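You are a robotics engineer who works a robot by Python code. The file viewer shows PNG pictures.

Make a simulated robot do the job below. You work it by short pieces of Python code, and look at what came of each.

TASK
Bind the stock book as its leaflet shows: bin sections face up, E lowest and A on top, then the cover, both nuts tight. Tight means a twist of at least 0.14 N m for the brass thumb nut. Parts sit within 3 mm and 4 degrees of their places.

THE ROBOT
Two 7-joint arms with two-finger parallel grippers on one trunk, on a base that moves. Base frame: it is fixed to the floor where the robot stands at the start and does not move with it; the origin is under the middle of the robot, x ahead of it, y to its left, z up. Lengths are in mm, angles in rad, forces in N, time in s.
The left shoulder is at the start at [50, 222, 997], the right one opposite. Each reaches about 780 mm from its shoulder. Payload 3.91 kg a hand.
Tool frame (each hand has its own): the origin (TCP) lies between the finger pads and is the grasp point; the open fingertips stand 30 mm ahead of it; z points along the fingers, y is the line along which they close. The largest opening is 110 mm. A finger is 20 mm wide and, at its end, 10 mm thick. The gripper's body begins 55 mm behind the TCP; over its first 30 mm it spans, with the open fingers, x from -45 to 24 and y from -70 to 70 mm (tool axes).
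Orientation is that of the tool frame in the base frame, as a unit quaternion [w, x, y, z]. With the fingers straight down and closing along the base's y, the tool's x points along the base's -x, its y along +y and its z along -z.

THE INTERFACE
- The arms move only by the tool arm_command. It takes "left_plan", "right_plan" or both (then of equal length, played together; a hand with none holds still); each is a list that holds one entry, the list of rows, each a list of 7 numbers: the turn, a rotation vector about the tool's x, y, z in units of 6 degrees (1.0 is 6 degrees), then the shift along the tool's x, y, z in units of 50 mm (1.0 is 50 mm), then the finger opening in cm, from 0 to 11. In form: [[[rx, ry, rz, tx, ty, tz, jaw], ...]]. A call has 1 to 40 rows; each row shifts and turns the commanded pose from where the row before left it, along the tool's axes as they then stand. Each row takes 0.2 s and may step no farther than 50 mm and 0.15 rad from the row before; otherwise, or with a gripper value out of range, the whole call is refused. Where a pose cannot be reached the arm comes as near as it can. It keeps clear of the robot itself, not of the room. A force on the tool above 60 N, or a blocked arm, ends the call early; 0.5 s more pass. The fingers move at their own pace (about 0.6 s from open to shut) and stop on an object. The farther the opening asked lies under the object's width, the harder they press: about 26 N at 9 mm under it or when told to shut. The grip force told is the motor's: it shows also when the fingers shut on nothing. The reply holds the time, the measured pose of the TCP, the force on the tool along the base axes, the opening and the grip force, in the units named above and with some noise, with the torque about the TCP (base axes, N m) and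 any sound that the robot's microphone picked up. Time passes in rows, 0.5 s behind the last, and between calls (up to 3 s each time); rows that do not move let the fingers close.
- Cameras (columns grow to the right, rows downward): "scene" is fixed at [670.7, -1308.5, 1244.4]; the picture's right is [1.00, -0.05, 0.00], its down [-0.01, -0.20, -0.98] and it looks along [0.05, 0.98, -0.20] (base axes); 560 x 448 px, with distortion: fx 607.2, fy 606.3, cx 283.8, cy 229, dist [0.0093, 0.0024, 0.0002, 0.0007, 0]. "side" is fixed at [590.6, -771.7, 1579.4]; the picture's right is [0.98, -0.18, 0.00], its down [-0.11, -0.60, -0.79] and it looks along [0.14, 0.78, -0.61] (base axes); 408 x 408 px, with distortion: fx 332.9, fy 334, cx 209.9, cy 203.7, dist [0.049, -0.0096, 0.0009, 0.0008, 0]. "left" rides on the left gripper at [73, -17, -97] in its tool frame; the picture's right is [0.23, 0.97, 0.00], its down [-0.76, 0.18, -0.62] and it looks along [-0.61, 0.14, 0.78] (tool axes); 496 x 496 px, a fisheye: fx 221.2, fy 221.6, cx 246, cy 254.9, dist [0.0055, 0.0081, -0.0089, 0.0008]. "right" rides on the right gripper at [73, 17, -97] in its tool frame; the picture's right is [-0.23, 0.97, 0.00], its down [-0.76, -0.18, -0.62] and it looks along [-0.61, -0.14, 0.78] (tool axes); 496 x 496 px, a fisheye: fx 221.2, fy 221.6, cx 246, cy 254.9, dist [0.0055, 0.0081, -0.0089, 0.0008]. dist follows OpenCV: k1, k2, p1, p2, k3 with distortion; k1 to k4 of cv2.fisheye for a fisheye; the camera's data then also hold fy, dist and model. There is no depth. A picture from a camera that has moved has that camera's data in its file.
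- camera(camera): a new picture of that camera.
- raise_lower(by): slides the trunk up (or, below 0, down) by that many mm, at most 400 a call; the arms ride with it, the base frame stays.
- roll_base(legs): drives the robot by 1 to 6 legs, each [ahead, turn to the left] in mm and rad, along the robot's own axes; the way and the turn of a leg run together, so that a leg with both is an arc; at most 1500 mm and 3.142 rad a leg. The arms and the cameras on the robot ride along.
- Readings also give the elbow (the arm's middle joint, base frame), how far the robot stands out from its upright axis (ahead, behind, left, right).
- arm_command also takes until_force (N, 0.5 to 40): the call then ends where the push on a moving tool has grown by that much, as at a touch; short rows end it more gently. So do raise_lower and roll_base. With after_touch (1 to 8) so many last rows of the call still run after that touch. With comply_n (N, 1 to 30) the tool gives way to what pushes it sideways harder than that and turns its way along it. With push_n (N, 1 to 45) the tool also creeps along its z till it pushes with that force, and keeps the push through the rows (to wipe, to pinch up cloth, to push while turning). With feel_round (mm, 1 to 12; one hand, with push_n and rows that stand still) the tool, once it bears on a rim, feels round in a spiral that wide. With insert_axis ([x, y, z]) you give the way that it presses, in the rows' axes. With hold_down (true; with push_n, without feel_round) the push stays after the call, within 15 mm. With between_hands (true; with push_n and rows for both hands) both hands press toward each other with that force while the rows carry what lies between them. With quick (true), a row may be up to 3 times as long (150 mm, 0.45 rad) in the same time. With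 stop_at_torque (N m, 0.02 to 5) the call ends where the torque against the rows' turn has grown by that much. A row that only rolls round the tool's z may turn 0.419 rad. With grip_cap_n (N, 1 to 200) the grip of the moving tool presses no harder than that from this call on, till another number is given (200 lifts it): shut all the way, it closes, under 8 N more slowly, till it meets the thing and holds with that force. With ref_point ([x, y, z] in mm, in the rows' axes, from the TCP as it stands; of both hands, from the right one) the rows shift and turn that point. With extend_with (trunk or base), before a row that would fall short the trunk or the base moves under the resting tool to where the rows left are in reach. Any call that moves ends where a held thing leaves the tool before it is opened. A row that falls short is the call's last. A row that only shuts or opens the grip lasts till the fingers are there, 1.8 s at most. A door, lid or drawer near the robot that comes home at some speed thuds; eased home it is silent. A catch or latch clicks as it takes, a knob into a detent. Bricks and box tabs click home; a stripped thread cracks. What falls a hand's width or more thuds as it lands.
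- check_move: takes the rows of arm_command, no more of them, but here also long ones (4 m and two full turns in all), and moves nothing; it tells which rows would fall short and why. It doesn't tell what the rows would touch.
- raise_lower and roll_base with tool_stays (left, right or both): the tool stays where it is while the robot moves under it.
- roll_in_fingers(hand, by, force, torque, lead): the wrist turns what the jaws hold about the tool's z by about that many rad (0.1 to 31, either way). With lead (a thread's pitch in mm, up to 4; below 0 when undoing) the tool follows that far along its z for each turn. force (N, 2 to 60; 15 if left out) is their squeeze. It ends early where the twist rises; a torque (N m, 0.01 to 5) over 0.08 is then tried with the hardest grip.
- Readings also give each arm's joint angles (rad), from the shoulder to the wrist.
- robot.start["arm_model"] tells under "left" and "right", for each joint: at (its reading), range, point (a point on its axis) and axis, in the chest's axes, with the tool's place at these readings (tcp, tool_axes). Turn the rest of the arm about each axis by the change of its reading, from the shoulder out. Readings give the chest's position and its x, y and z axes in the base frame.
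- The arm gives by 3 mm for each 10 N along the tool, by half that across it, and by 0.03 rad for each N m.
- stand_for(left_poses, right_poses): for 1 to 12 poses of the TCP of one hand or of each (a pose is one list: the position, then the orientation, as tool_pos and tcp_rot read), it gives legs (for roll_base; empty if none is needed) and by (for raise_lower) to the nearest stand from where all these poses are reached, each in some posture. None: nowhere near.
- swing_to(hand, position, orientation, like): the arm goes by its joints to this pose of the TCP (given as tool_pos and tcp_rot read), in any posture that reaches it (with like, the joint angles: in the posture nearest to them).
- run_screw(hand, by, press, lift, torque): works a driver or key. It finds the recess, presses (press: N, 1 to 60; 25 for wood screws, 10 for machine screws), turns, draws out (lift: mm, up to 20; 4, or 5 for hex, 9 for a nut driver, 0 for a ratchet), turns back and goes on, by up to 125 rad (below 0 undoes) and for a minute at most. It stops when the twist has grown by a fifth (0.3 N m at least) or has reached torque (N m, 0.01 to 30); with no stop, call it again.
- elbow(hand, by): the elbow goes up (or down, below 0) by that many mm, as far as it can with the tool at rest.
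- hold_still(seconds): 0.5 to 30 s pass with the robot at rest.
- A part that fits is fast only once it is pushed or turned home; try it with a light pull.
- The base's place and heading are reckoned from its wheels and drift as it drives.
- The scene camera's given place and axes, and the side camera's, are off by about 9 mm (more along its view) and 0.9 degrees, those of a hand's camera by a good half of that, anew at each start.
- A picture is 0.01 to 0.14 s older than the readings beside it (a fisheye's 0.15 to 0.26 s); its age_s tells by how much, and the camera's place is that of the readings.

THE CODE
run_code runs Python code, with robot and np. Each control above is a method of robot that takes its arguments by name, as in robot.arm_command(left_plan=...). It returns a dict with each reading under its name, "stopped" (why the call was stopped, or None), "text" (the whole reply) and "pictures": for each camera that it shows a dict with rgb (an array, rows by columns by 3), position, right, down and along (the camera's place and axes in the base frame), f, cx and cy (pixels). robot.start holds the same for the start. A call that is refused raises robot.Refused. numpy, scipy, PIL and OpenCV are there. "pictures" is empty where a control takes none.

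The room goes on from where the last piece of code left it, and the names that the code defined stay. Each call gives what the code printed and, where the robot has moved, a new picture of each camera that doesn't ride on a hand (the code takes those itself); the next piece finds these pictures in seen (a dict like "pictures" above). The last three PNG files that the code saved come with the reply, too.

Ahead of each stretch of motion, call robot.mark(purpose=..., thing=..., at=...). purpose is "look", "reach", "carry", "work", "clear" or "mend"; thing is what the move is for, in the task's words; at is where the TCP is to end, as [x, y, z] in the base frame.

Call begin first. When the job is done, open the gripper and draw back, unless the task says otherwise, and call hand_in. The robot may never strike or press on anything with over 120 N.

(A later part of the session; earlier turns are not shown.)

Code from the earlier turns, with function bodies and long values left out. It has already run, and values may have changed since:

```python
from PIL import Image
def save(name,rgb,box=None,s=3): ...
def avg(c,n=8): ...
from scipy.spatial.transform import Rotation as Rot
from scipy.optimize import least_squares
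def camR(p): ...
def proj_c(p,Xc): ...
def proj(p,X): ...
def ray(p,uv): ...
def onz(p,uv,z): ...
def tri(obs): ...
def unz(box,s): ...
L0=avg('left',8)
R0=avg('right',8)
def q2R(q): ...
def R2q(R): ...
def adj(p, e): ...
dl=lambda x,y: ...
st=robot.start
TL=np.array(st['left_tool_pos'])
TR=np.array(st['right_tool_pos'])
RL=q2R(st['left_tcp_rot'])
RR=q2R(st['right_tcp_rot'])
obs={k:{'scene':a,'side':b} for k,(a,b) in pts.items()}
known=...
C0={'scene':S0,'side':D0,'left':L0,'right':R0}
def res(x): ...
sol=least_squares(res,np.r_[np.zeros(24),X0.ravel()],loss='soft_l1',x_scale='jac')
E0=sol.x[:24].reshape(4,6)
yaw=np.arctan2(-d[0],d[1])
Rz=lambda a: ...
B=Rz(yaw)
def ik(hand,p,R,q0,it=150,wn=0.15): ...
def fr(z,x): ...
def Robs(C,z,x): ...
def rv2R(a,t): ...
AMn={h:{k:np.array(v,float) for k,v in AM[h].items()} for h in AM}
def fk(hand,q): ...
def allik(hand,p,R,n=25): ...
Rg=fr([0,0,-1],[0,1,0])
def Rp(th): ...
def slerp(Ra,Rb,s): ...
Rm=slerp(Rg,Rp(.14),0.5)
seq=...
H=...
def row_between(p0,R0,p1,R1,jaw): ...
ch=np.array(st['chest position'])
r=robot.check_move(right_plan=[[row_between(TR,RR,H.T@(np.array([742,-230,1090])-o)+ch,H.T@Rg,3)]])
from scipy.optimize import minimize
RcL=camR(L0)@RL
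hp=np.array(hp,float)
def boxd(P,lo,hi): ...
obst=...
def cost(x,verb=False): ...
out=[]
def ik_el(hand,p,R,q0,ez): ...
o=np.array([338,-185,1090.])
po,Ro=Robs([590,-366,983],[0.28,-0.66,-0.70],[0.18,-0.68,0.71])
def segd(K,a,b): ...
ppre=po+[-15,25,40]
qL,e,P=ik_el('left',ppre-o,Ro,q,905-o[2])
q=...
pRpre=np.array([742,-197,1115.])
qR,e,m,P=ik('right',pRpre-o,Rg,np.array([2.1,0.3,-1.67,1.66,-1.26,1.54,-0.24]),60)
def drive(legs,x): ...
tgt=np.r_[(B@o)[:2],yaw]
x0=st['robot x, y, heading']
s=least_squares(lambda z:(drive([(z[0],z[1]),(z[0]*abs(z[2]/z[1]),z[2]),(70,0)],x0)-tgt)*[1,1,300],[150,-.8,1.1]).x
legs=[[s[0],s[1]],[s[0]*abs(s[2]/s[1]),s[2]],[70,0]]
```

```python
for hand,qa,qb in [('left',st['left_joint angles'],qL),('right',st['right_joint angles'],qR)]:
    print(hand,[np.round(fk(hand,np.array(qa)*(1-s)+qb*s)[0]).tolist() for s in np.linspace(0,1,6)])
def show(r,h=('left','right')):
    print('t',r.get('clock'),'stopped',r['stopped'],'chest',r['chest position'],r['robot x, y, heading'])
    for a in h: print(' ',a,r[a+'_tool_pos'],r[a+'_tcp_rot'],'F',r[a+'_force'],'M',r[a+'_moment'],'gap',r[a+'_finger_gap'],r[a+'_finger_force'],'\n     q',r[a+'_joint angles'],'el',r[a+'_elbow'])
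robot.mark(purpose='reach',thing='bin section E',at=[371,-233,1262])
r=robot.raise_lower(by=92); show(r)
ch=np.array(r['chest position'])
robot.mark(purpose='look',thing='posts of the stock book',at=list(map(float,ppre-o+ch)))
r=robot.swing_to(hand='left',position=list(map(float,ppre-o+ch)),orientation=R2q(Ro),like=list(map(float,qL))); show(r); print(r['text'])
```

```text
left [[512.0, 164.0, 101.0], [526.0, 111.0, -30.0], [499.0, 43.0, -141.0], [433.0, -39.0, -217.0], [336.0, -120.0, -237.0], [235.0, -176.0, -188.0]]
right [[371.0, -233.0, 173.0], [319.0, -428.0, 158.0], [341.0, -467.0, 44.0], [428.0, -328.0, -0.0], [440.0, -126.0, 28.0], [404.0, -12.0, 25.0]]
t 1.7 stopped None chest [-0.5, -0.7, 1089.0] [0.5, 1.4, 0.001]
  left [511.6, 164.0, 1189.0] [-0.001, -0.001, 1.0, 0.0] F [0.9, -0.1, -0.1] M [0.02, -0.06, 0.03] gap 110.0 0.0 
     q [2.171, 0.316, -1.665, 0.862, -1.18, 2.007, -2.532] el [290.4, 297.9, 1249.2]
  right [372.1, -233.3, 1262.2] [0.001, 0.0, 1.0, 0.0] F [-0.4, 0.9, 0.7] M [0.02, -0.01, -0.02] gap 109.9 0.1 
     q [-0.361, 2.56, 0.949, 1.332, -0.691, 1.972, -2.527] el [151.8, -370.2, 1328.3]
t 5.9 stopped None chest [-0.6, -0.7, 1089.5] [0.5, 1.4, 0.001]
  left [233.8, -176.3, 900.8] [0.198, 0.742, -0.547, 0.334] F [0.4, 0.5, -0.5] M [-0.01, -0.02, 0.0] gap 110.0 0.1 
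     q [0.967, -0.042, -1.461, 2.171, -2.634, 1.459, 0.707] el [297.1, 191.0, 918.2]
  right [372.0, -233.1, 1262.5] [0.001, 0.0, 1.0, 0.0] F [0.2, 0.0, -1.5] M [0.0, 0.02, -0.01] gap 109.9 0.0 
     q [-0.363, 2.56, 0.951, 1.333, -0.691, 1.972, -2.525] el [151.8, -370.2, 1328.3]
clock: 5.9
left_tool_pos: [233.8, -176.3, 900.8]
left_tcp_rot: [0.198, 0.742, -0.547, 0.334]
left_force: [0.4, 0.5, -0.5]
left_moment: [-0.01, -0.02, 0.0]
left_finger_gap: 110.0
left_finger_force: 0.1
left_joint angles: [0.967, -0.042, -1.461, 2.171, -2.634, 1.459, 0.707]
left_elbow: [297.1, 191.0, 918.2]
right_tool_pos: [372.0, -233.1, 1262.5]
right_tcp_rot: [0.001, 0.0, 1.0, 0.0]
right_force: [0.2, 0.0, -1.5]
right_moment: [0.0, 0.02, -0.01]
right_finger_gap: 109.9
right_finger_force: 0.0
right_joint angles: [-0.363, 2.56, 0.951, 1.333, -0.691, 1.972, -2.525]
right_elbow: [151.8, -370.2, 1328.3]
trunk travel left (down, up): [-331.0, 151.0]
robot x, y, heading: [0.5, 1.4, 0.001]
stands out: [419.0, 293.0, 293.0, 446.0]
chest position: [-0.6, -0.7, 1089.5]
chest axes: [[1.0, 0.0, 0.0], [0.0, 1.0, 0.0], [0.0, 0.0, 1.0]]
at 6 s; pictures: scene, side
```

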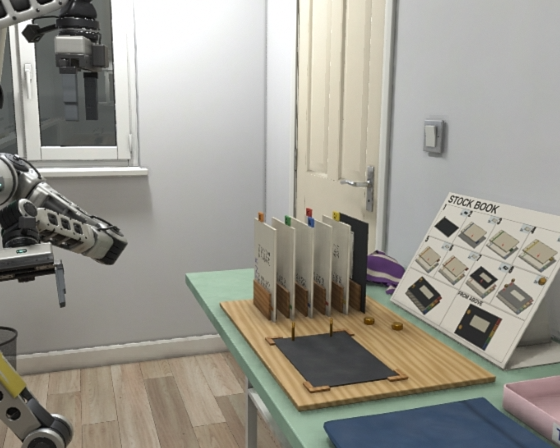

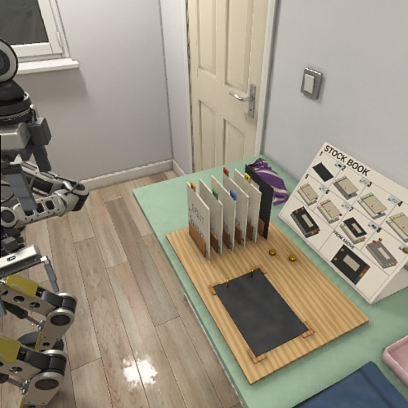

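```python
robot.mark(purpose='reach',thing='bin section E',at=list(map(float,pRpre-o+ch)))
r=robot.swing_to(hand='right',position=list(map(float,pRpre-o+ch)),orientation=R2q(Rg),like=list(map(float,qR))); show(r)
ok=r['stopped'] is None and np.abs(np.array(r['right_joint angles'])-qR).max()<0.4
if ok:
    robot.mark(purpose='reach',thing='bin section E',at=list(map(float,B@pRpre)))
    r=robot.roll_base(legs=[[float(a),float(b)] for a,b in legs]); show(r); print(r['text'])
    save('a.png',avg('left',4)['rgb'],None,2); save('b.png',avg('right',4)['rgb'],None,2)
```

```text
Traceback (most recent call last):
  File "code12", line 3, in <module>
    r=robot.swing_to(hand='right',position=list(map(float,pRpre-o+ch)),orientation=R2q(Rg),like=list(map(float,qR))); show(r)
Refused: it found no way there; nothing moved
at 6 s; pictures: scene, side
```

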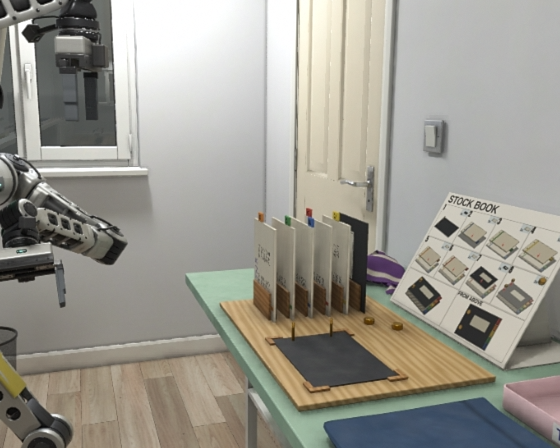

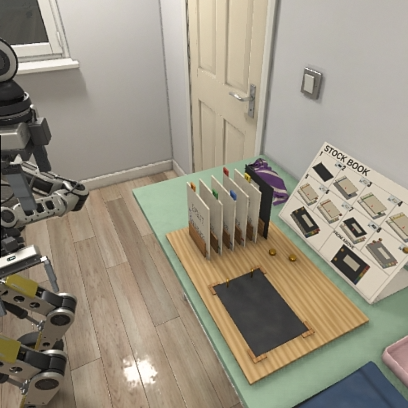

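```python
qa=np.array(r['right_joint angles'])
for pt in [(720,-380,1115),(720,-430,1115),(700,-480,1115),(700,-480,1080),(680,-520,1100)]:
    qb,e,m,P=ik('right',np.array(pt)-o,Rg,np.array([2.1,0.8,-1.67,1.66,-1.06,1.7,-0.5]),60)
    path=np.array([fk('right',qa*(1-s)+qb*s)[0] for s in np.linspace(0,1,30)])
    print(pt,qb,round(m,2),max(segd(k,path[0],path[-1]) for k in path),path[:,2].min()-path[-1,2])
```

```text
(720, -380, 1115) [ 2.3   0.8  -1.77  1.79 -1.01  1.78 -0.56] 0.22 264.27979209391395 -22.140053332394146
(720, -430, 1115) [ 2.31  0.93 -1.78  1.8  -1.05  1.84 -0.68] 0.16 254.37437395634635 -26.901381611459236
(700, -480, 1115) [ 2.33  1.08 -1.77  1.84 -1.09  1.93 -0.76] 0.08 220.57111792047368 -26.146630378977683
(700, -480, 1080) [ 2.24  1.14 -1.74  1.93 -1.15  1.88 -0.74] 0.13 225.39308003275096 -13.18100955637781
(680, -520, 1100) [ 2.3   1.24 -1.72  1.91 -1.15  1.99 -0.83] 0.01 196.30173621212768 -18.62344638485671
at 6 s; pictures: none, as the robot has not moved
```

```python
for s1 in (0.5,0.55,0.6,0.65,0.7):
    qb=qa*(1-s1)+qR*s1
    path=np.array([fk('right',qa*(1-s)+qb*s)[0] for s in np.linspace(0,1,30)])
    p,R,P,A=fk('right',qb)
    print(s1,qb,p+o,R[:,2],R[:,0],max(segd(k,path[0],path[-1]) for k in path),path[:,2].min()-path[-1,2])
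for pt,tl in [((690,-540,1080),0.3),((700,-560,1060),0.4),((720,-520,1080),0.3),((720,-560,1100),0.2)]:
    R=slerp(Rg,Rp(.14),tl)
    qb,e,m,P=ik('right',np.array(pt)-o,R,np.array([2.1,1.1,-1.67,1.66,-1.06,1.7,-0.5]),60)
    path=np.array([fk('right',qa*(1-s)+qb*s)[0] for s in np.linspace(0,1,30)])
    print(pt,qb,round(e,1),round(m,2),max(segd(k,path[0],path[-1]) for k in path),path[:,2].min()-path[-1,2])
```

```text
0.5 [ 0.93  1.4  -0.39  1.39 -0.81  1.81 -1.45] [ 724.48 -599.52 1097.15] [ 0.16  0.79 -0.59] [-0.23  0.61  0.76] 139.33927419399333 0.0
0.55 [ 1.06  1.28 -0.52  1.4  -0.83  1.8  -1.34] [ 747.16 -559.31 1089.95] [ 0.08  0.82 -0.56] [-0.19  0.57  0.8 ] 170.59623848083956 0.0
0.6 [ 1.19  1.16 -0.66  1.4  -0.84  1.78 -1.24] [ 766.09 -512.5  1089.72] [-0.    0.83 -0.56] [-0.16  0.55  0.82] 204.28046295935118 -0.659533823880821
0.65 [ 1.32  1.05 -0.79  1.41 -0.85  1.77 -1.13] [ 779.13 -461.63 1094.75] [-0.09  0.81 -0.58] [-0.13  0.57  0.81] 236.61861547470747 -5.650395308888335
0.7 [ 1.45  0.93 -0.93  1.42 -0.86  1.75 -1.02] [ 785.19 -409.39 1102.7 ] [-0.16  0.76 -0.63] [-0.12  0.62  0.78] 260.10109880782124 -13.64188200204407
(690, -540, 1080) [ 2.11  1.27 -1.71  1.61 -0.89  2.   -0.62] 0.0 0.0 202.78843990940354 -10.329647562709333
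(700, -560, 1060) [ 2.01  1.29 -1.71  1.48 -0.83  2.   -0.62] 0.0 0.01 206.77844901146187 -6.531323611322996
(720, -520, 1080) [ 2.11  1.16 -1.76  1.53 -0.88  1.95 -0.64] 0.0 0.06 223.95066896155464 -15.388836928625576
(720, -560, 1100) [ 2.28  1.16 -1.88  1.48 -1.    2.01 -0.86] 4.2 0.0 208.54383248837996 -31.592741395763035
at 6 s; pictures: none, as the robot has not moved
```

```python
qb=qa*0.45+qR*0.55; p,R,P,A=fk('right',qb)
robot.mark(purpose='reach',thing='bin section E',at=list(map(float,p+ch)))
r=robot.swing_to(hand='right',position=list(map(float,p+ch)),orientation=R2q(R),like=list(map(float,qb))); show(r)
ok=r['stopped'] is None and r['right_joint angles'][1]<1.5
if ok:
    robot.mark(purpose='reach',thing='bin section E',at=list(map(float,B@(p+o))))
    r=robot.roll_base(legs=[[float(a),float(b)] for a,b in legs]); show(r); print(r['text'])
    save('a.png',avg('left',4)['rgb'],None,2); save('b.png',avg('right',4)['rgb'],None,2)
```

```text
t 9.9 stopped None chest [-0.6, -0.7, 1089.2] [0.5, 1.4, 0.001]
  left [233.7, -176.4, 900.8] [0.197, 0.741, -0.548, 0.333] F [0.8, 0.3, 0.9] M [-0.01, 0.0, -0.01] gap 110.0 0.1 
     q [0.977, -0.044, -1.466, 2.171, -2.628, 1.456, 0.714] el [295.4, 188.8, 927.0]
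  right [407.8, -373.9, 1088.8] [-0.269, 0.579, 0.667, 0.383] F [-0.6, 0.1, -0.1] M [-0.02, 0.0, -0.01] gap 109.9 0.0 
     q [1.372, 1.368, -0.963, 1.4, -0.702, 1.716, -1.429] el [127.7, -510.1, 1083.6]
t 16.0 stopped None chest [375.7, -83.6, 1089.1] [373.9, -85.8, 0.273]
  left [648.8, -190.1, 901.7] [0.151, 0.809, -0.442, 0.357] F [0.6, -0.5, 0.8] M [-0.02, 0.0, 0.0] gap 110.0 0.1 
     q [0.976, -0.042, -1.466, 2.171, -2.628, 1.454, 0.714] el [611.8, 182.9, 922.6]
  right [870.9, -333.6, 1088.8] [-0.32, 0.482, 0.74, 0.343] F [-0.4, -1.2, -0.6] M [-0.01, 0.01, 0.03] gap 109.9 0.1 
     q [1.372, 1.367, -0.96, 1.396, -0.703, 1.719, -1.429] el [636.3, -542.4, 1083.1]
clock: 16.0
left_tool_pos: [648.8, -190.1, 901.7]
left_tcp_rot: [0.151, 0.809, -0.442, 0.357]
left_force: [0.6, -0.5, 0.8]
left_moment: [-0.02, 0.0, 0.0]
left_finger_gap: 110.0
left_finger_force: 0.1
left_joint angles: [0.976, -0.042, -1.466, 2.171, -2.628, 1.454, 0.714]
left_elbow: [611.8, 182.9, 922.6]
right_tool_pos: [870.9, -333.6, 1088.8]
right_tcp_rot: [-0.32, 0.482, 0.74, 0.343]
right_force: [-0.4, -1.2, -0.6]
right_moment: [-0.01, 0.01, 0.03]
right_finger_gap: 109.9
right_finger_force: 0.1
right_joint angles: [1.372, 1.367, -0.96, 1.396, -0.703, 1.719, -1.429]
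right_elbow: [636.3, -542.4, 1083.1]
trunk travel left (down, up): [-331.0, 151.0]
robot x, y, heading: [373.9, -85.8, 0.273]
stands out: [480.0, 293.0, 293.0, 583.0]
chest position: [375.7, -83.6, 1089.1]
chest axes: [[0.9629, 0.2698, -0.0003], [-0.2698, 0.9629, 0.0], [0.0003, 0.0001, 1.0]]
at 16 s; pictures: scene, side, a.png, b.png
```

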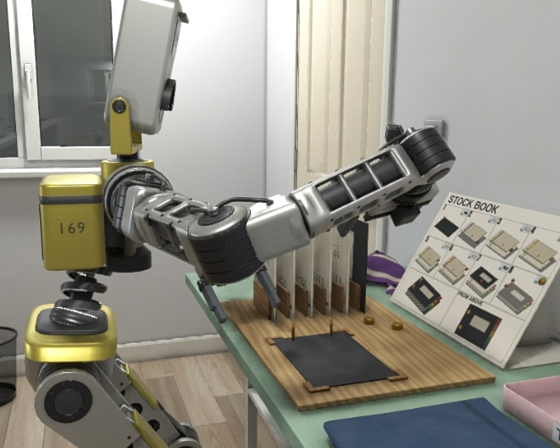

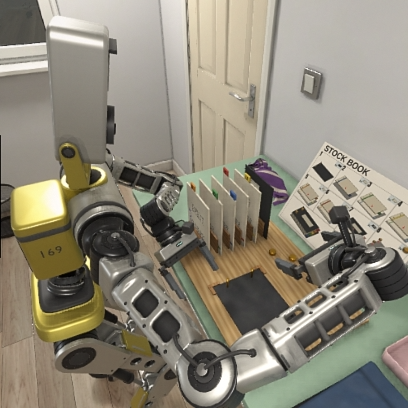

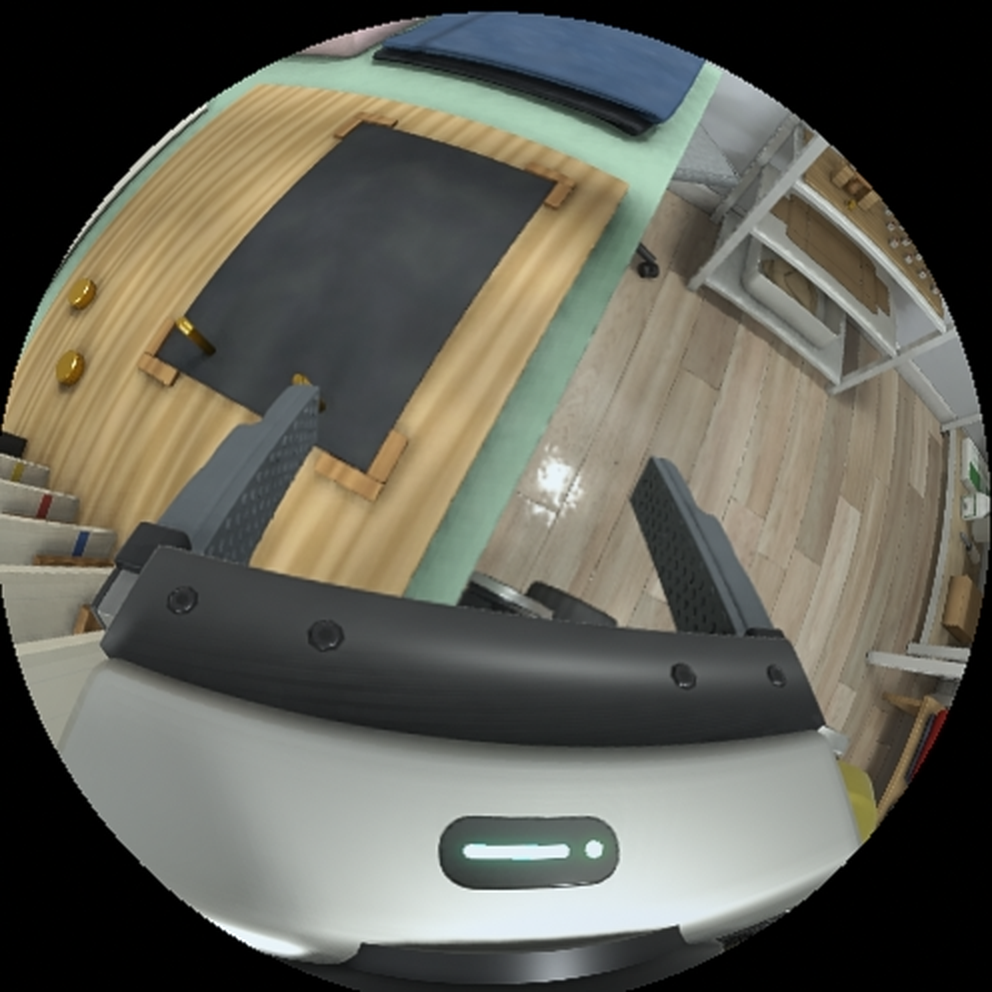

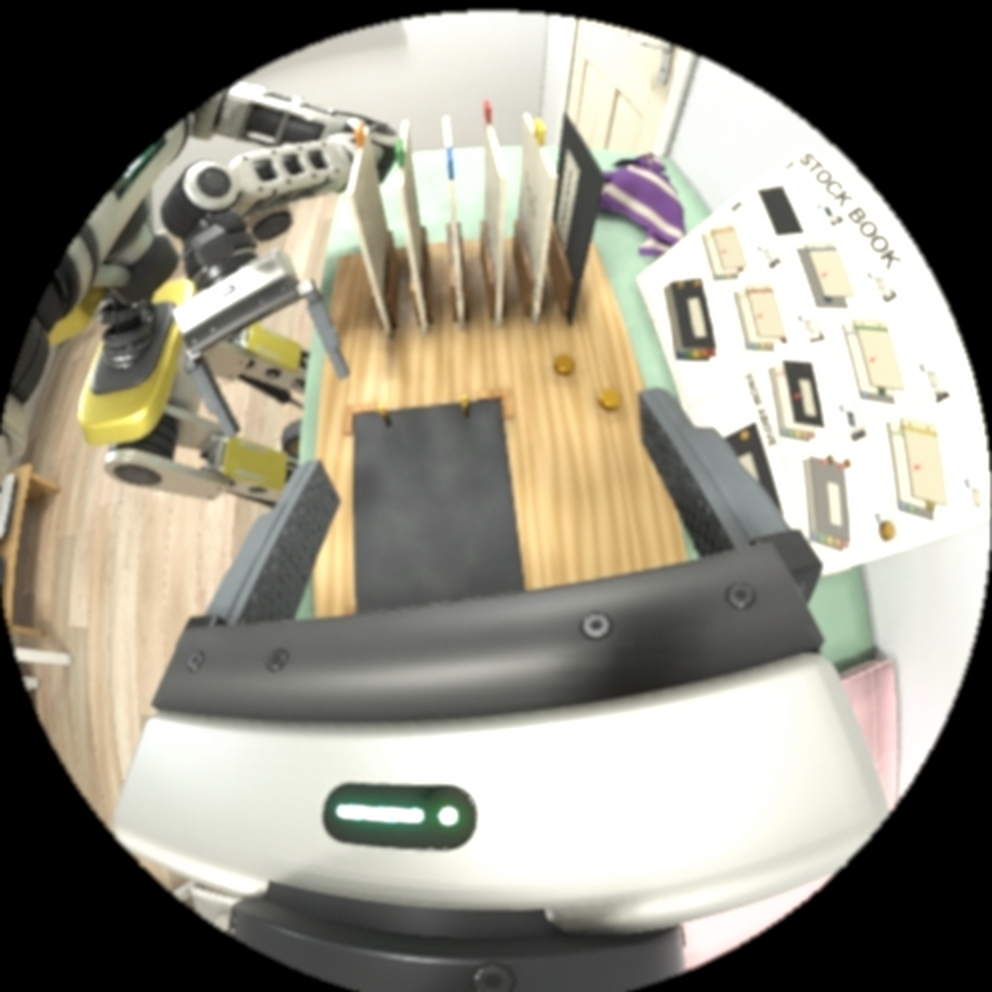

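```python
def avg(c,n=8):
    ps=[robot.camera(camera=c)['pictures'][c] for i in range(n)]
    p=dict(ps[-1]); p['f32']=np.mean([k['rgb'].astype(np.float32) for k in ps],0); p['rgb']=np.clip(p['f32'],0,255).round().astype(np.uint8)
    for k in ('position','right','down','along'): p[k]=np.mean([np.array(q[k],float) for q in ps],0)
    p['sd']=np.std([q['position'] for q in ps],0),np.std([q['along'] for q in ps],0)
    return p
L1=avg('left',12); R1=avg('right',12); S1=avg('scene',8); D1=avg('side',8)
print(L1['position'],L1['sd'],R1['position'],R1['sd'])
print(robot.camera(camera='left').keys(), robot.camera(camera='left')['text'])
save('a.png',L1['rgb'],(20,40,330,260),4.5)
save('b.png',R1['rgb'],(160,40,330,230),7)
save('c.png',R1['rgb'],(310,65,496,290),6)
```

```text
[ 645.8 -169.2 1022.5] (array([0., 0., 0.]), array([0., 0., 0.])) [ 875.1 -371.7 1204.7] (array([0., 0., 0.]), array([0., 0., 0.]))
dict_keys(['stopped', 'text', 'taken', 'pictures']) taken
at 16 s; pictures: a.png, b.png, c.png
```

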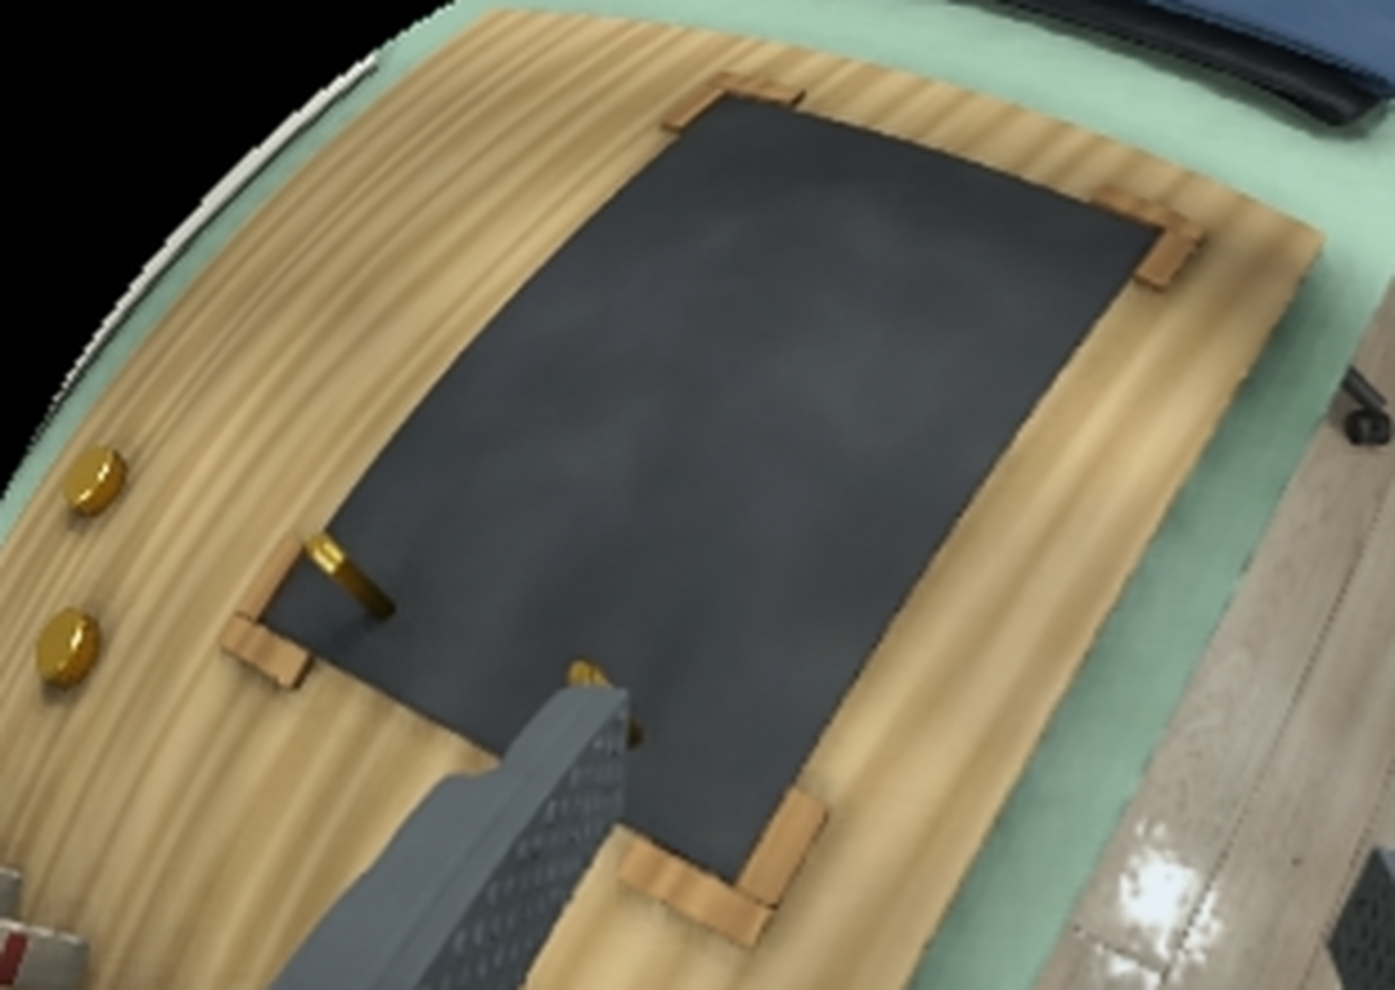

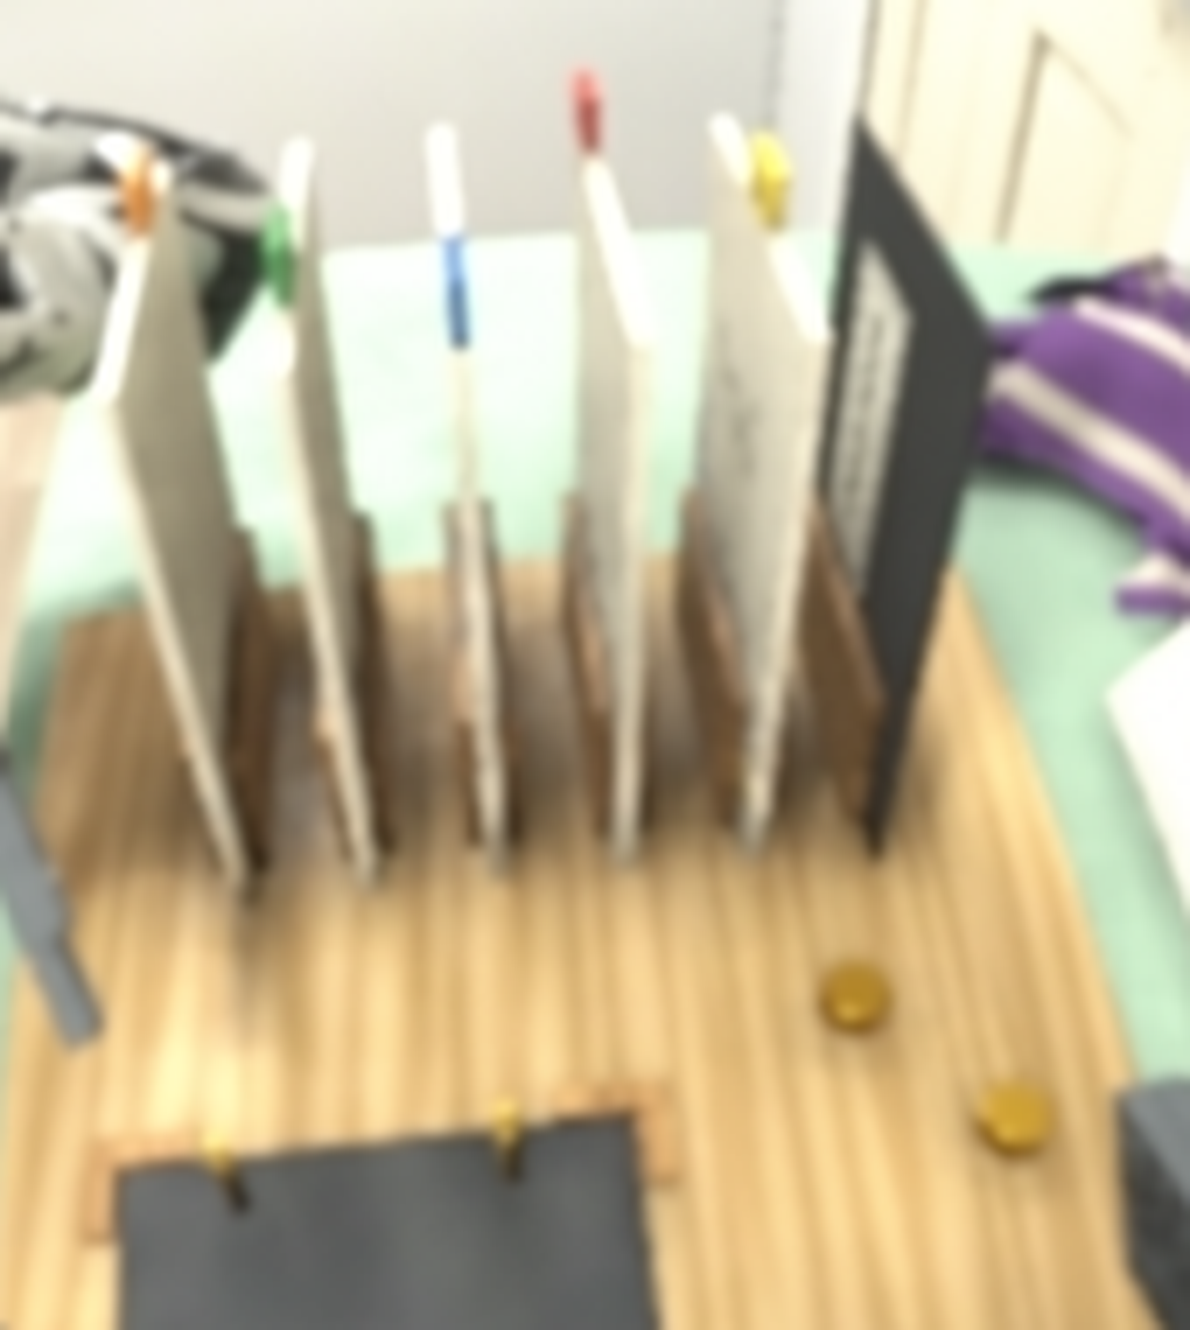

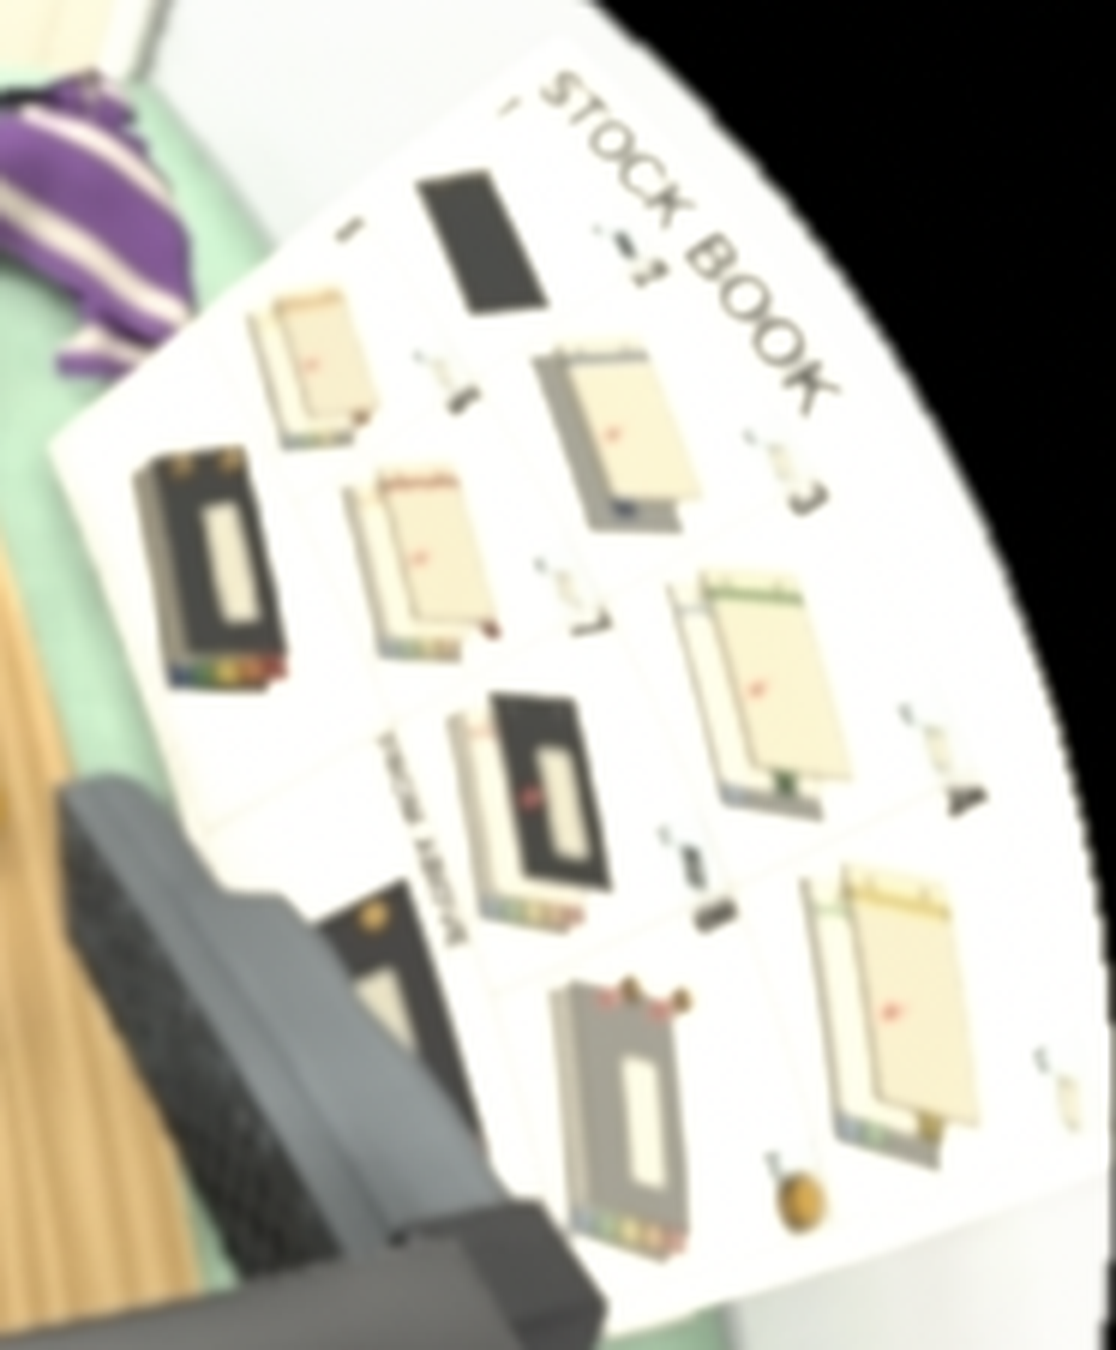

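```python
from PIL import ImageDraw
def crop(rgb,box,s,marks=(),lines=(),gam=1.0):
    a=rgb if gam==1 else (255*(np.clip(rgb,0,255)/255.)**gam).astype(np.uint8)
    im=Image.fromarray(a).crop(box); im=im.resize((int(im.width*s),int(im.height*s)),Image.BICUBIC); d=ImageDraw.Draw(im)
    f=lambda uv:((uv[0]+.5-box[0])*s,(uv[1]+.5-box[1])*s)
    for m in marks:
        x,y=f(m); d.line([x-4,y,x+4,y],fill=(255,0,0)); d.line([x,y-4,x,y+4],fill=(255,0,0))
    for l in lines: d.line([f(k) for k in l],fill=(0,255,255))
    return im
def tile(name,ims,nc):
    w=max(i.width for i in ims); h=max(i.height for i in ims); nr=(len(ims)+nc-1)//nc
    im=Image.new('RGB',(w*nc,h*nr))
    for k,i in enumerate(ims): im.paste(i,((k%nc)*w,(k//nc)*h))
    im.save(name)
def toolcam(h):
    p=dict(L0 if h=='left' else R0); T,R=(TL,RL) if h=='left' else (TR,RR)
    Rc=camR(p)@R; p['right'],p['down'],p['along']=Rc; p['position']=R.T@(p['position']-T); return p
TC={h:toolcam(h) for h in ('left','right')}
for h in TC: print(TC[h]['position'],camR(TC[h]).round(4).tolist())
tips=[(x,y,30) for y in (-55,55) for x in (10,-10)]+[(10,-65,30),(10,65,30)]
ims=[]
for h,P_,bx in [('left',L1,[(125,185,175,235),(305,215,355,265)]),('right',R1,[(130,220,180,270),(305,185,355,235)])]:
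    for b in bx: ims.append(crop(P_['rgb'],b,12,proj(TC[h],tips),gam=0.7))
tile('a.png',ims,2)
```

```text
[ 74.32 -15.45 -96.35] [[0.2257, 0.9742, 0.0011], [-0.7605, 0.1769, -0.6248], [-0.6089, 0.1402, 0.7808]]
[ 73.1   17.2  -97.75] [[-0.2278, 0.9737, -0.0008], [-0.7623, -0.1789, -0.6221], [-0.6058, -0.1411, 0.783]]
at 16 s; pictures: a.png
```

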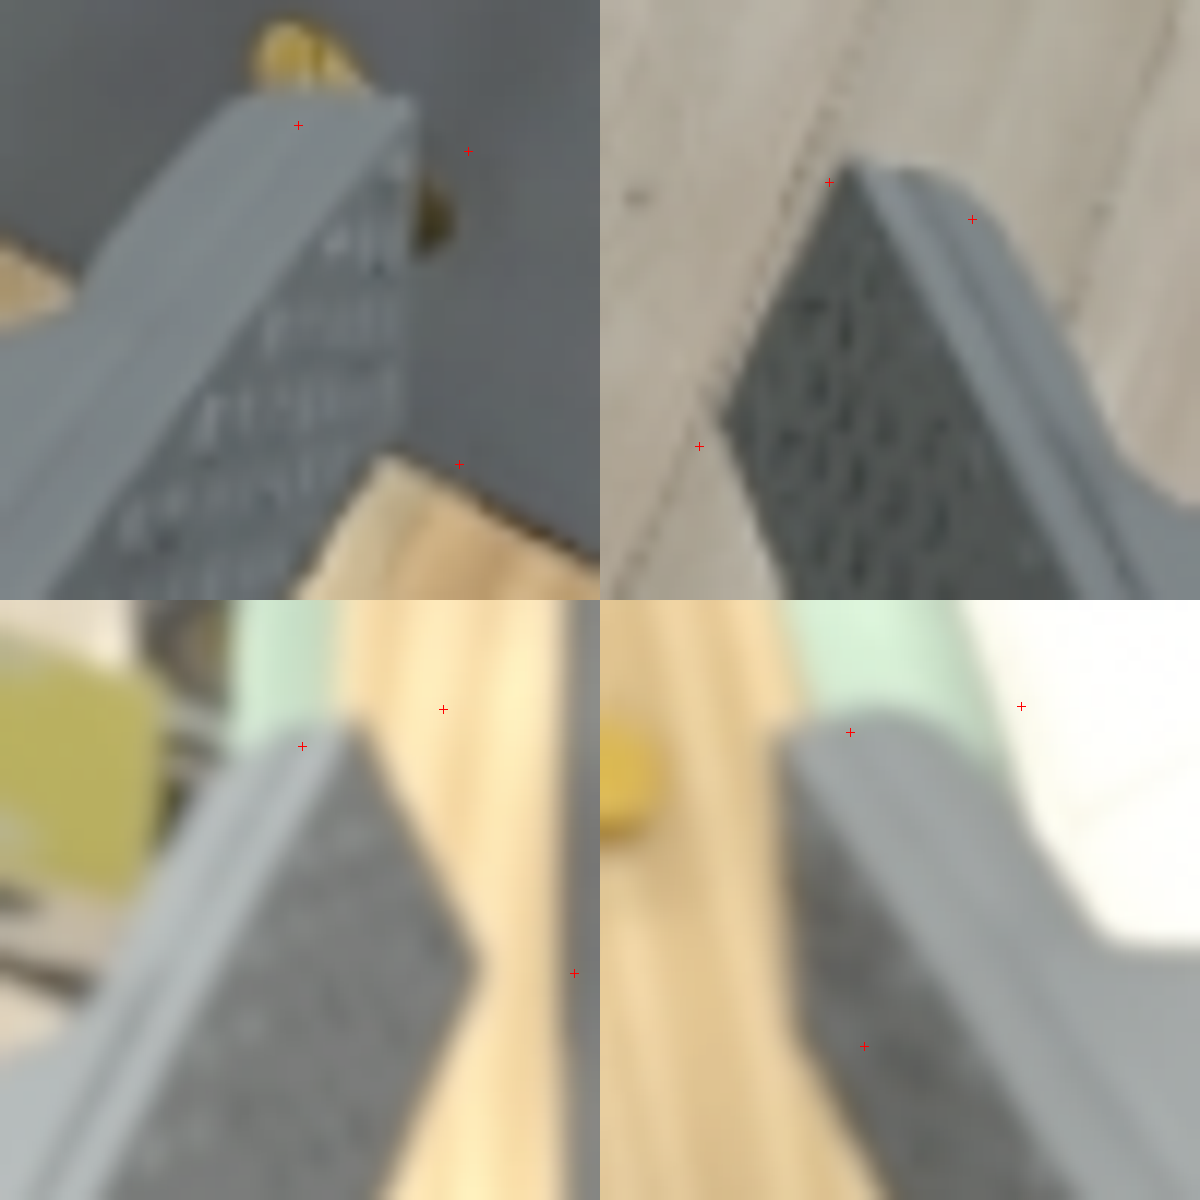

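```python
for h,sg_ in (('left',1),('right',-1)):
    al=np.array([-.607,.1412*sg_,.782]); al/=np.linalg.norm(al); ri=np.array([al[1],-al[0],0]); ri/=np.linalg.norm(ri)
    TC[h]['position']=np.array([73.,-17*sg_,-97]); TC[h]['right']=ri; TC[h]['along']=al; TC[h]['down']=np.cross(al,ri)
def toolpose(p,h):
    R=camR(p).T@camR(TC[h]); return p['position']-R@TC[h]['position'],R
for h,p in (('left',L1),('right',R1)):
    T,R=toolpose(p,h); print(T-r[h+'_tool_pos'],Rot.from_matrix(R@q2R(r[h+'_tcp_rot']).T).as_rotvec()*1000)
def mkcam(h,T,R,e):
    c=adj(TC[h],e); c['position']=T+R@c['position']
    for k in ('right','down','along'): c[k]=R@c[k]
    return c
la=unz((20,40),4.5); rb=unz((160,40),7)
O={k:dict(v) for k,v in obs.items()}
for k,uv in dict(post2top=(318,545),post2bot=(386,609),post1top=(581,671),post1bot=(633,737),nut1=(62,645),nut2=(88,478),base_fl=(735,878),base_fr=(259,619),base_nl=(1163,229),base_nr=(729,94),board_nr=(1324,236),board_fr=(484,9)).items(): O[k]['L1']=la(*uv)
for k,uv in dict(post1top=(217,1140),post1bot=(240,1206),post2top=(507,1105),post2bot=(511,1172),nut1=(857,992),nut2=(1017,1114),base_fl=(116,1166),base_fr=(635,1112),B_tn=(105,398),D_tn=(281,367),D_tf=(298,143),E_tf=(440,128),A_tn=(640,338),C_tn=(818,335),C_tf=(722,119),cov_tn=(990,335),cov_bn=(875,855),B_bn=(241,890),board_nl=(66,620)).items(): O[k]['R1']=rb(*uv)
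V={'left':('left',)+toolpose(L0,'left')+(0,),'right':('right',)+toolpose(R0,'right')+(0,),'L1':('left',)+toolpose(L1,'left')+(1,),'R1':('right',)+toolpose(R1,'right')+(1,)}
t1=unz((125,185),12); t2=lambda x,y:unz((305,215),12)(x-600,y); t3=lambda x,y:unz((130,220),12)(x,y-600); t4=lambda x,y:unz((305,185),12)(x-600,y-600)
FT=[('left',(10,-55,30),t1(417,97)),('left',(-10,-55,30),t1(408,425)),('left',(10,55,30),t2(848,153)),('left',(-10,55,30),t2(718,422)),
    ('right',(10,-55,30),t3(358,712)),('right',(-10,-55,30),t3(490,970)),('right',(10,55,30),t4(775,728)),('right',(-10,55,30),t4(793,1040))]
KN=[]   # (view, point in the present frame, uv)
def bundle(verb=True):
    global EH,CAM,XW,sol
    keys=[k for k in O if len(O[k])>1]; vn=list(V); nv=len(vn)
    def cams(x):
        E=x[:24].reshape(4,6); od=x[24:27]; N=x[27:27+6*nv].reshape(nv,6); Ro_=Rz(od[2]); c0=np.array([375,-85,0.])
        T=lambda p:c0+Ro_@(p-c0)+[od[0],od[1],0]; C={}
        for i,n in enumerate(['scene','side']):
            c=adj(C0[n],E[i]); c['position']=T(c['position'])
            for k in ('right','down','along'): c[k]=Ro_@c[k]
            C[n]=c
        for j,n in enumerate(vn):
            h,p,R,now=V[n]; p=p+N[j,:3]; R=Rot.from_rotvec(N[j,3:]).as_matrix()@R
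            if not now: p=T(p); R=Ro_@R
            C[n]=mkcam(h,p,R,E[2 if h=='left' else 3])
        return C,E,od,N,T
    byv={n:([i for i,k in enumerate(keys) if n in O[k]],np.array([O[k][n] for k in keys if n in O[k]])) for n in ['scene','side']+vn}
    def res(x):
        C,E,od,N,T=cams(x); X=x[27+6*nv:].reshape(-1,3); r=[]
        for n,(ii,uv) in byv.items():
            if ii: r+=list((proj(C[n],X[ii])-uv).ravel()/(0.4 if n in('scene','side') else 0.55))
        for c,Xk,uv in known: r+=list((proj(C[c],T(Xk))[0]-uv)/0.6)
        for c,Xk,uv in KN: r+=list((proj(C[c],Xk)[0]-uv)/0.6)
        for h,Xk,uv in FT: r+=list((proj(adj(TC[h],E[2 if h=='left' else 3]),Xk)[0]-uv)/0.5)
        for i in range(4): r+=list(E[i]/((1 if i<2 else 0.55)*np.array([5,5,8,.009,.009,.009])))
        r+=list(od/[8,8,.015]); r+=list((N/[.5,.5,.5,.002,.002,.002]).ravel())
        r.append((np.linalg.norm(X[keys.index('post1top')]-X[keys.index('post2top')])-80)/0.4)
        return np.array(r)
    x0=np.zeros(27+6*nv); x0[:24]=E0.ravel(); C=cams(x0)[0]
    X0=np.array([tri([(C[c],uv) for c,uv in O[k].items()])[0] for k in keys])
    sol=least_squares(res,np.r_[x0,X0.ravel()],loss='soft_l1',x_scale='jac',max_nfev=25)
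    CAM,E,od,N,T=cams(sol.x); EH={'left':E[2],'right':E[3]}; XW=dict(zip(keys,sol.x[27+6*nv:].reshape(-1,3)))
    print(E*[1,1,1,57.3,57.3,57.3],od*[1,1,57.3]); print(N*[1,1,1,1e3,1e3,1e3])
    print('yaw',[np.degrees(np.arctan2(*(XW[a]-XW[b])[[0,1]]*[-1,1])).round(2) for a,b in [('board_nl','board_nr'),('base_fl','base_nl'),('base_fr','base_nr')]],[np.degrees(np.arctan2(*(XW[a]-XW[b])[[1,0]])).round(2) for a,b in [('post2top','post1top'),('base_fr','base_fl'),('base_nr','base_nl')]])
    if verb:
        for k in keys: print(k,B.T@XW[k],{c:np.round(proj(CAM[c],XW[k])[0]-uv,1).tolist() for c,uv in O[k].items()})
        print([np.round(proj(adj(TC[h],EH[h]),Xk)[0]-uv,1).tolist() for h,Xk,uv in FT])
bundle()
```

```text
[ 0.22  1.23 -0.15] [-1.    0.4   2.81]
[-1.43 -0.1  -0.51] [-0.08  0.17  0.39]
[[-2.67 -2.05  3.55  0.51 -0.01 -0.65]
 [-1.62  8.93 -2.93  0.1  -0.07  0.36]
 [ 1.85  0.03  5.7  -0.2   0.2  -0.08]
 [ 4.98  0.32  0.3   0.07  0.05 -0.04]] [1.49 5.26 0.54]
[[-0.13 -0.05 -0.   -0.13  0.36 -0.21]
 [-0.05 -0.06 -0.   -0.39  0.35 -1.08]
 [-0.23  0.38 -0.02  0.27  1.18  0.25]
 [ 0.23 -0.41  0.32  0.24 -0.96  0.35]]
yaw [np.float64(16.59), np.float64(16.77), np.float64(16.76)] [np.float64(17.2), np.float64(16.83), np.float64(16.87)]
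post1top [ 664.17 -376.73  850.76] {'scene': [-0.0, -0.1], 'side': [0.3, -0.0], 'left': [-0.2, -0.7], 'right': [0.2, 0.4], 'L1': [0.1, 0.2], 'R1': [-0.4, 0.2]}
post1bot [ 664.37 -376.88  813.94] {'scene': [-0.2, -0.1], 'side': [0.0, 0.2], 'left': [0.3, -0.1], 'L1': [-0.0, -0.1], 'R1': [0.2, 0.0]}
post2top [ 743.95 -375.07  850.42] {'scene': [-0.1, 0.2], 'side': [0.2, 0.1], 'L1': [-1.1, -0.0], 'R1': [0.1, 0.3]}
post2bot [ 744.05 -376.11  814.33] {'scene': [-0.1, -0.2], 'side': [0.1, -0.2], 'L1': [0.1, 0.1], 'R1': [0.3, 0.7]}
nut1 [ 853.2  -321.94  820.48] {'scene': [-0.0, -0.0], 'side': [0.2, 0.6], 'L1': [-0.2, 0.1], 'R1': [-0.1, -0.1]}
nut2 [ 895.18 -368.12  820.31] {'scene': [-0.0, -0.1], 'side': [0.1, 0.5], 'L1': [0.1, 0.1], 'R1': [0.1, -0.2]}
B_tn [ 663.06 -261.03 1011.5 ] {'scene': [-0.1, 0.2], 'side': [0.2, 0.2], 'R1': [-0.1, -0.8]}
B_tf [ 660.53 -114.08 1011.58] {'scene': [0.1, -0.0], 'side': [-0.1, 0.0]}
B_bn [ 662.86 -259.52  813.26] {'scene': [-0.1, -0.0], 'side': [-0.0, -0.4], 'R1': [0.2, 1.3]}
D_tn [ 704.39 -259.08 1011.26] {'scene': [0.0, 0.2], 'side': [0.1, 0.1], 'R1': [-0.1, -0.6]}
D_tf [ 702.38 -113.16 1011.89] {'scene': [0.1, 0.2], 'side': [0.0, -0.0], 'R1': [-0.2, -0.3]}
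E_tf [ 743.94 -113.86 1012.84] {'scene': [0.4, 0.2], 'side': [-0.1, -0.0], 'R1': [-0.4, -0.4]}
A_tn [ 786.92 -259.66 1012.06] {'scene': [0.2, 0.2], 'side': [0.0, 0.1], 'R1': [-0.2, -0.5]}
C_tn [ 828.93 -260.72 1012.76] {'scene': [-0.2, 0.0], 'side': [0.1, 0.0], 'R1': [0.1, -0.1]}
C_tf [ 828.95 -110.26 1011.29] {'scene': [-0.0, 0.0], 'side': [-0.0, 0.1], 'R1': [0.1, -0.2]}
cov_tn [ 870.03 -264.11 1015.93] {'scene': [-0.4, -0.1], 'side': [-0.0, -0.1], 'R1': [0.4, 0.6]}
cov_bn [ 872.93 -259.25  811.93] {'scene': [-0.1, -0.0], 'side': [-0.1, -0.1], 'R1': [0.2, 0.2]}
base_fl [ 626.83 -360.51  815.89] {'scene': [-0.7, -0.3], 'side': [0.3, -0.2], 'left': [0.6, -0.0], 'right': [-0.6, -1.0], 'L1': [-0.1, -0.1], 'R1': [0.3, 0.5]}
base_fr [ 781.33 -358.29  815.22] {'scene': [0.2, -0.2], 'side': [-0.1, -0.1], 'L1': [0.3, 0.1], 'R1': [0.1, 0.1]}
board_nl [582.58 -87.57 807.71] {'scene': [0.1, 0.2], 'side': [-0.1, -0.2], 'left': [-0.3, 0.2], 'right': [0.5, -0.5], 'R1': [-0.1, 0.0]}
board_nr [ 588.09 -625.08  808.12] {'scene': [0.5, 0.0], 'side': [-0.2, -0.1], 'left': [0.2, 0.2], 'right': [-0.1, 0.8], 'L1': [0.6, 0.6]}
board_fr [ 946.99 -618.88  806.69] {'scene': [0.1, -0.3], 'side': [0.1, 0.0], 'L1': [0.5, 1.8]}
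base_nl [ 629.8  -582.9   815.35] {'scene': [0.2, 0.1], 'side': [-0.2, -0.4], 'left': [-0.4, -0.2], 'right': [-0.2, -0.5], 'L1': [0.0, -0.2]}
base_nr [ 784.26 -580.58  815.25] {'scene': [-0.2, 0.5], 'side': [-0.2, -0.0], 'left': [-0.3, 0.5], 'L1': [-0.5, -0.7]}
table_c [553.21 233.73 799.96] {'scene': [0.2, 0.0], 'side': [-0.3, 0.1], 'left': [0.2, -0.2], 'right': [-0.2, 0.6]}
[[0.1, 0.0], [0.1, -0.0], [0.1, -0.3], [-0.4, 0.1], [0.2, -0.3], [0.4, 0.1], [-0.3, -0.3], [-0.2, 0.3]]
at 16 s; pictures: none, as the robot has not moved
```

```python
from scipy.interpolate import CubicSpline, PchipInterpolator
from scipy.spatial.transform import RotationSpline
yaw=np.radians(16.8); B=Rz(yaw)
for k in XW: print(k,B.T@XW[k],end='; ')
last=r
def pose(h,rr=None):   # table axes
    rr=rr or last; return B.T@np.array(rr[h+'_tool_pos']),B.T@q2R(rr[h+'_tcp_rot'])
def path(wps,n=None,v=32,w=0.11,ease=True):
    # wps: (p,R,jaw); smooth path, eased
    P=np.array([k[0] for k in wps],float); Rs=[k[1] for k in wps]; J=[k[2] for k in wps]
    d=[max(np.linalg.norm(P[i+1]-P[i])/v,np.linalg.norm(Rot.from_matrix(Rs[i].T@Rs[i+1]).as_rotvec())/w,1e-3) for i in range(len(P)-1)]
    t=np.r_[0,np.cumsum(d)]; T=t[-1]
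    if n is None: n=int(np.ceil(T+(2 if ease else 0)))
    s=np.arange(n+1)/n
    if ease and n>3:
        vv=np.minimum(1,np.minimum(np.arange(n)+.8,n-np.arange(n)-.4)/2.5); s=np.r_[0,np.cumsum(vv)]/vv.sum()
    fp=PchipInterpolator(t,P); rv=PchipInterpolator(t,np.array([Rot.from_matrix(Rs[0].T@k).as_rotvec() for k in Rs]))
    return [(fp(x),Rs[0]@Rot.from_rotvec(rv(x)).as_matrix(),float(np.interp(x,t,J))) for x in s*T]
def rows(ps): return [[float(x) for x in row_between(a[0],a[1],b[0],b[1],b[2])] for a,b in zip(ps[:-1],ps[1:])]
def mark(purpose,thing,p): robot.mark(purpose=purpose,thing=thing,at=[float(x) for x in B@np.array(p,float)])
def cmd(**k):
    global last
    last=robot.arm_command(**k); return last
def rep(h='right'):
    p,R=pose(h); print('t',last['clock'],'stop',last['stopped'],h,p,'z',R[:,2].round(4).tolist(),'x',R[:,0].round(4).tolist(),'F',B.T@last[h+'_force'],'M',B.T@last[h+'_moment'],'gap',last[h+'_finger_gap'],last[h+'_finger_force'],'\n   q',last[h+'_joint angles'],'el',B.T@last[h+'_elbow'],'chest z',last['chest position'][2], last.get('sound',''))
rep('left'); rep('right')
p1=B.T@XW['post1top']; pL=p1+[-79,4,11]; print(pL)
pr=path([pose('right')+(11,),(np.array([738,-365,1105]),slerp(pose('right')[1],Rg,0.62),6),(np.array([740,-200,1090]),Rg,2.6)])
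pl=path([pose('left')+(11,),(pL,Ro,0.0)],n=len(pr)-1)
pl=[(a,b,max(0.2,11-1.6*i)) for i,(a,b,c) in enumerate(pl)]
print(len(pr)); print(robot.check_move(left_plan=[rows(pl)],right_plan=[rows(pr)])['text'])
```

```text
post1top [ 658.88 -385.9   850.76]; post1bot [ 659.08 -386.05  813.94]; post2top [ 738.68 -385.34  850.42]; post2bot [ 738.77 -386.39  814.33]; nut1 [ 848.66 -333.73  820.48]; nut2 [ 889.99 -380.49  820.31]; B_tn [ 659.38 -270.2  1011.5 ]; B_tf [ 658.88 -123.23 1011.58]; B_bn [ 659.2  -268.68  813.26]; D_tn [ 700.73 -268.82 1011.26]; D_tf [ 700.74 -122.88 1011.89]; E_tf [ 742.29 -124.16 1012.84]; A_tn [ 783.25 -270.54 1012.06]; C_tn [ 825.23 -272.19 1012.76]; C_tf [ 827.34 -121.74 1011.29]; cov_tn [ 866.29 -276.14 1015.93]; cov_bn [ 869.26 -271.32  811.93]; base_fl [ 621.77 -369.17  815.89]; base_fr [ 776.29 -369.09  815.22]; board_nl [581.31 -95.64 807.71]; board_nr [ 579.37 -633.17  808.12]; board_fr [ 938.33 -631.94  806.69]; base_nl [ 621.66 -591.58  815.35]; base_nr [ 776.14 -591.4   815.25]; table_c [556.4  226.04 799.96]; t 16.0 stop None left [ 566.16 -369.51  901.7 ] z [0.2633, -0.6643, -0.6995] x [0.1638, -0.6838, 0.711] F [ 0.43 -0.65  0.8 ] M [-0.02  0.01  0.  ] gap 110.0 0.1 
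   q [0.976, -0.042, -1.466, 2.171, -2.628, 1.454, 0.714] el [638.55  -1.74 922.6 ] chest z 1089.1 
t 16.0 stop None right [ 737.31 -571.08 1088.8 ] z [0.099, 0.8226, -0.5599] x [-0.1737, 0.5683, 0.8043] F [-0.73 -1.03 -0.6 ] M [-0.01  0.01  0.03] gap 109.9 0.1 
   q [1.372, 1.367, -0.96, 1.396, -0.703, 1.719, -1.429] el [ 452.37 -703.16 1083.1 ] chest z 1089.1 
[ 579.88 -381.9   861.76]
15
every row is in reach
at 16 s; pictures: scene, side
```

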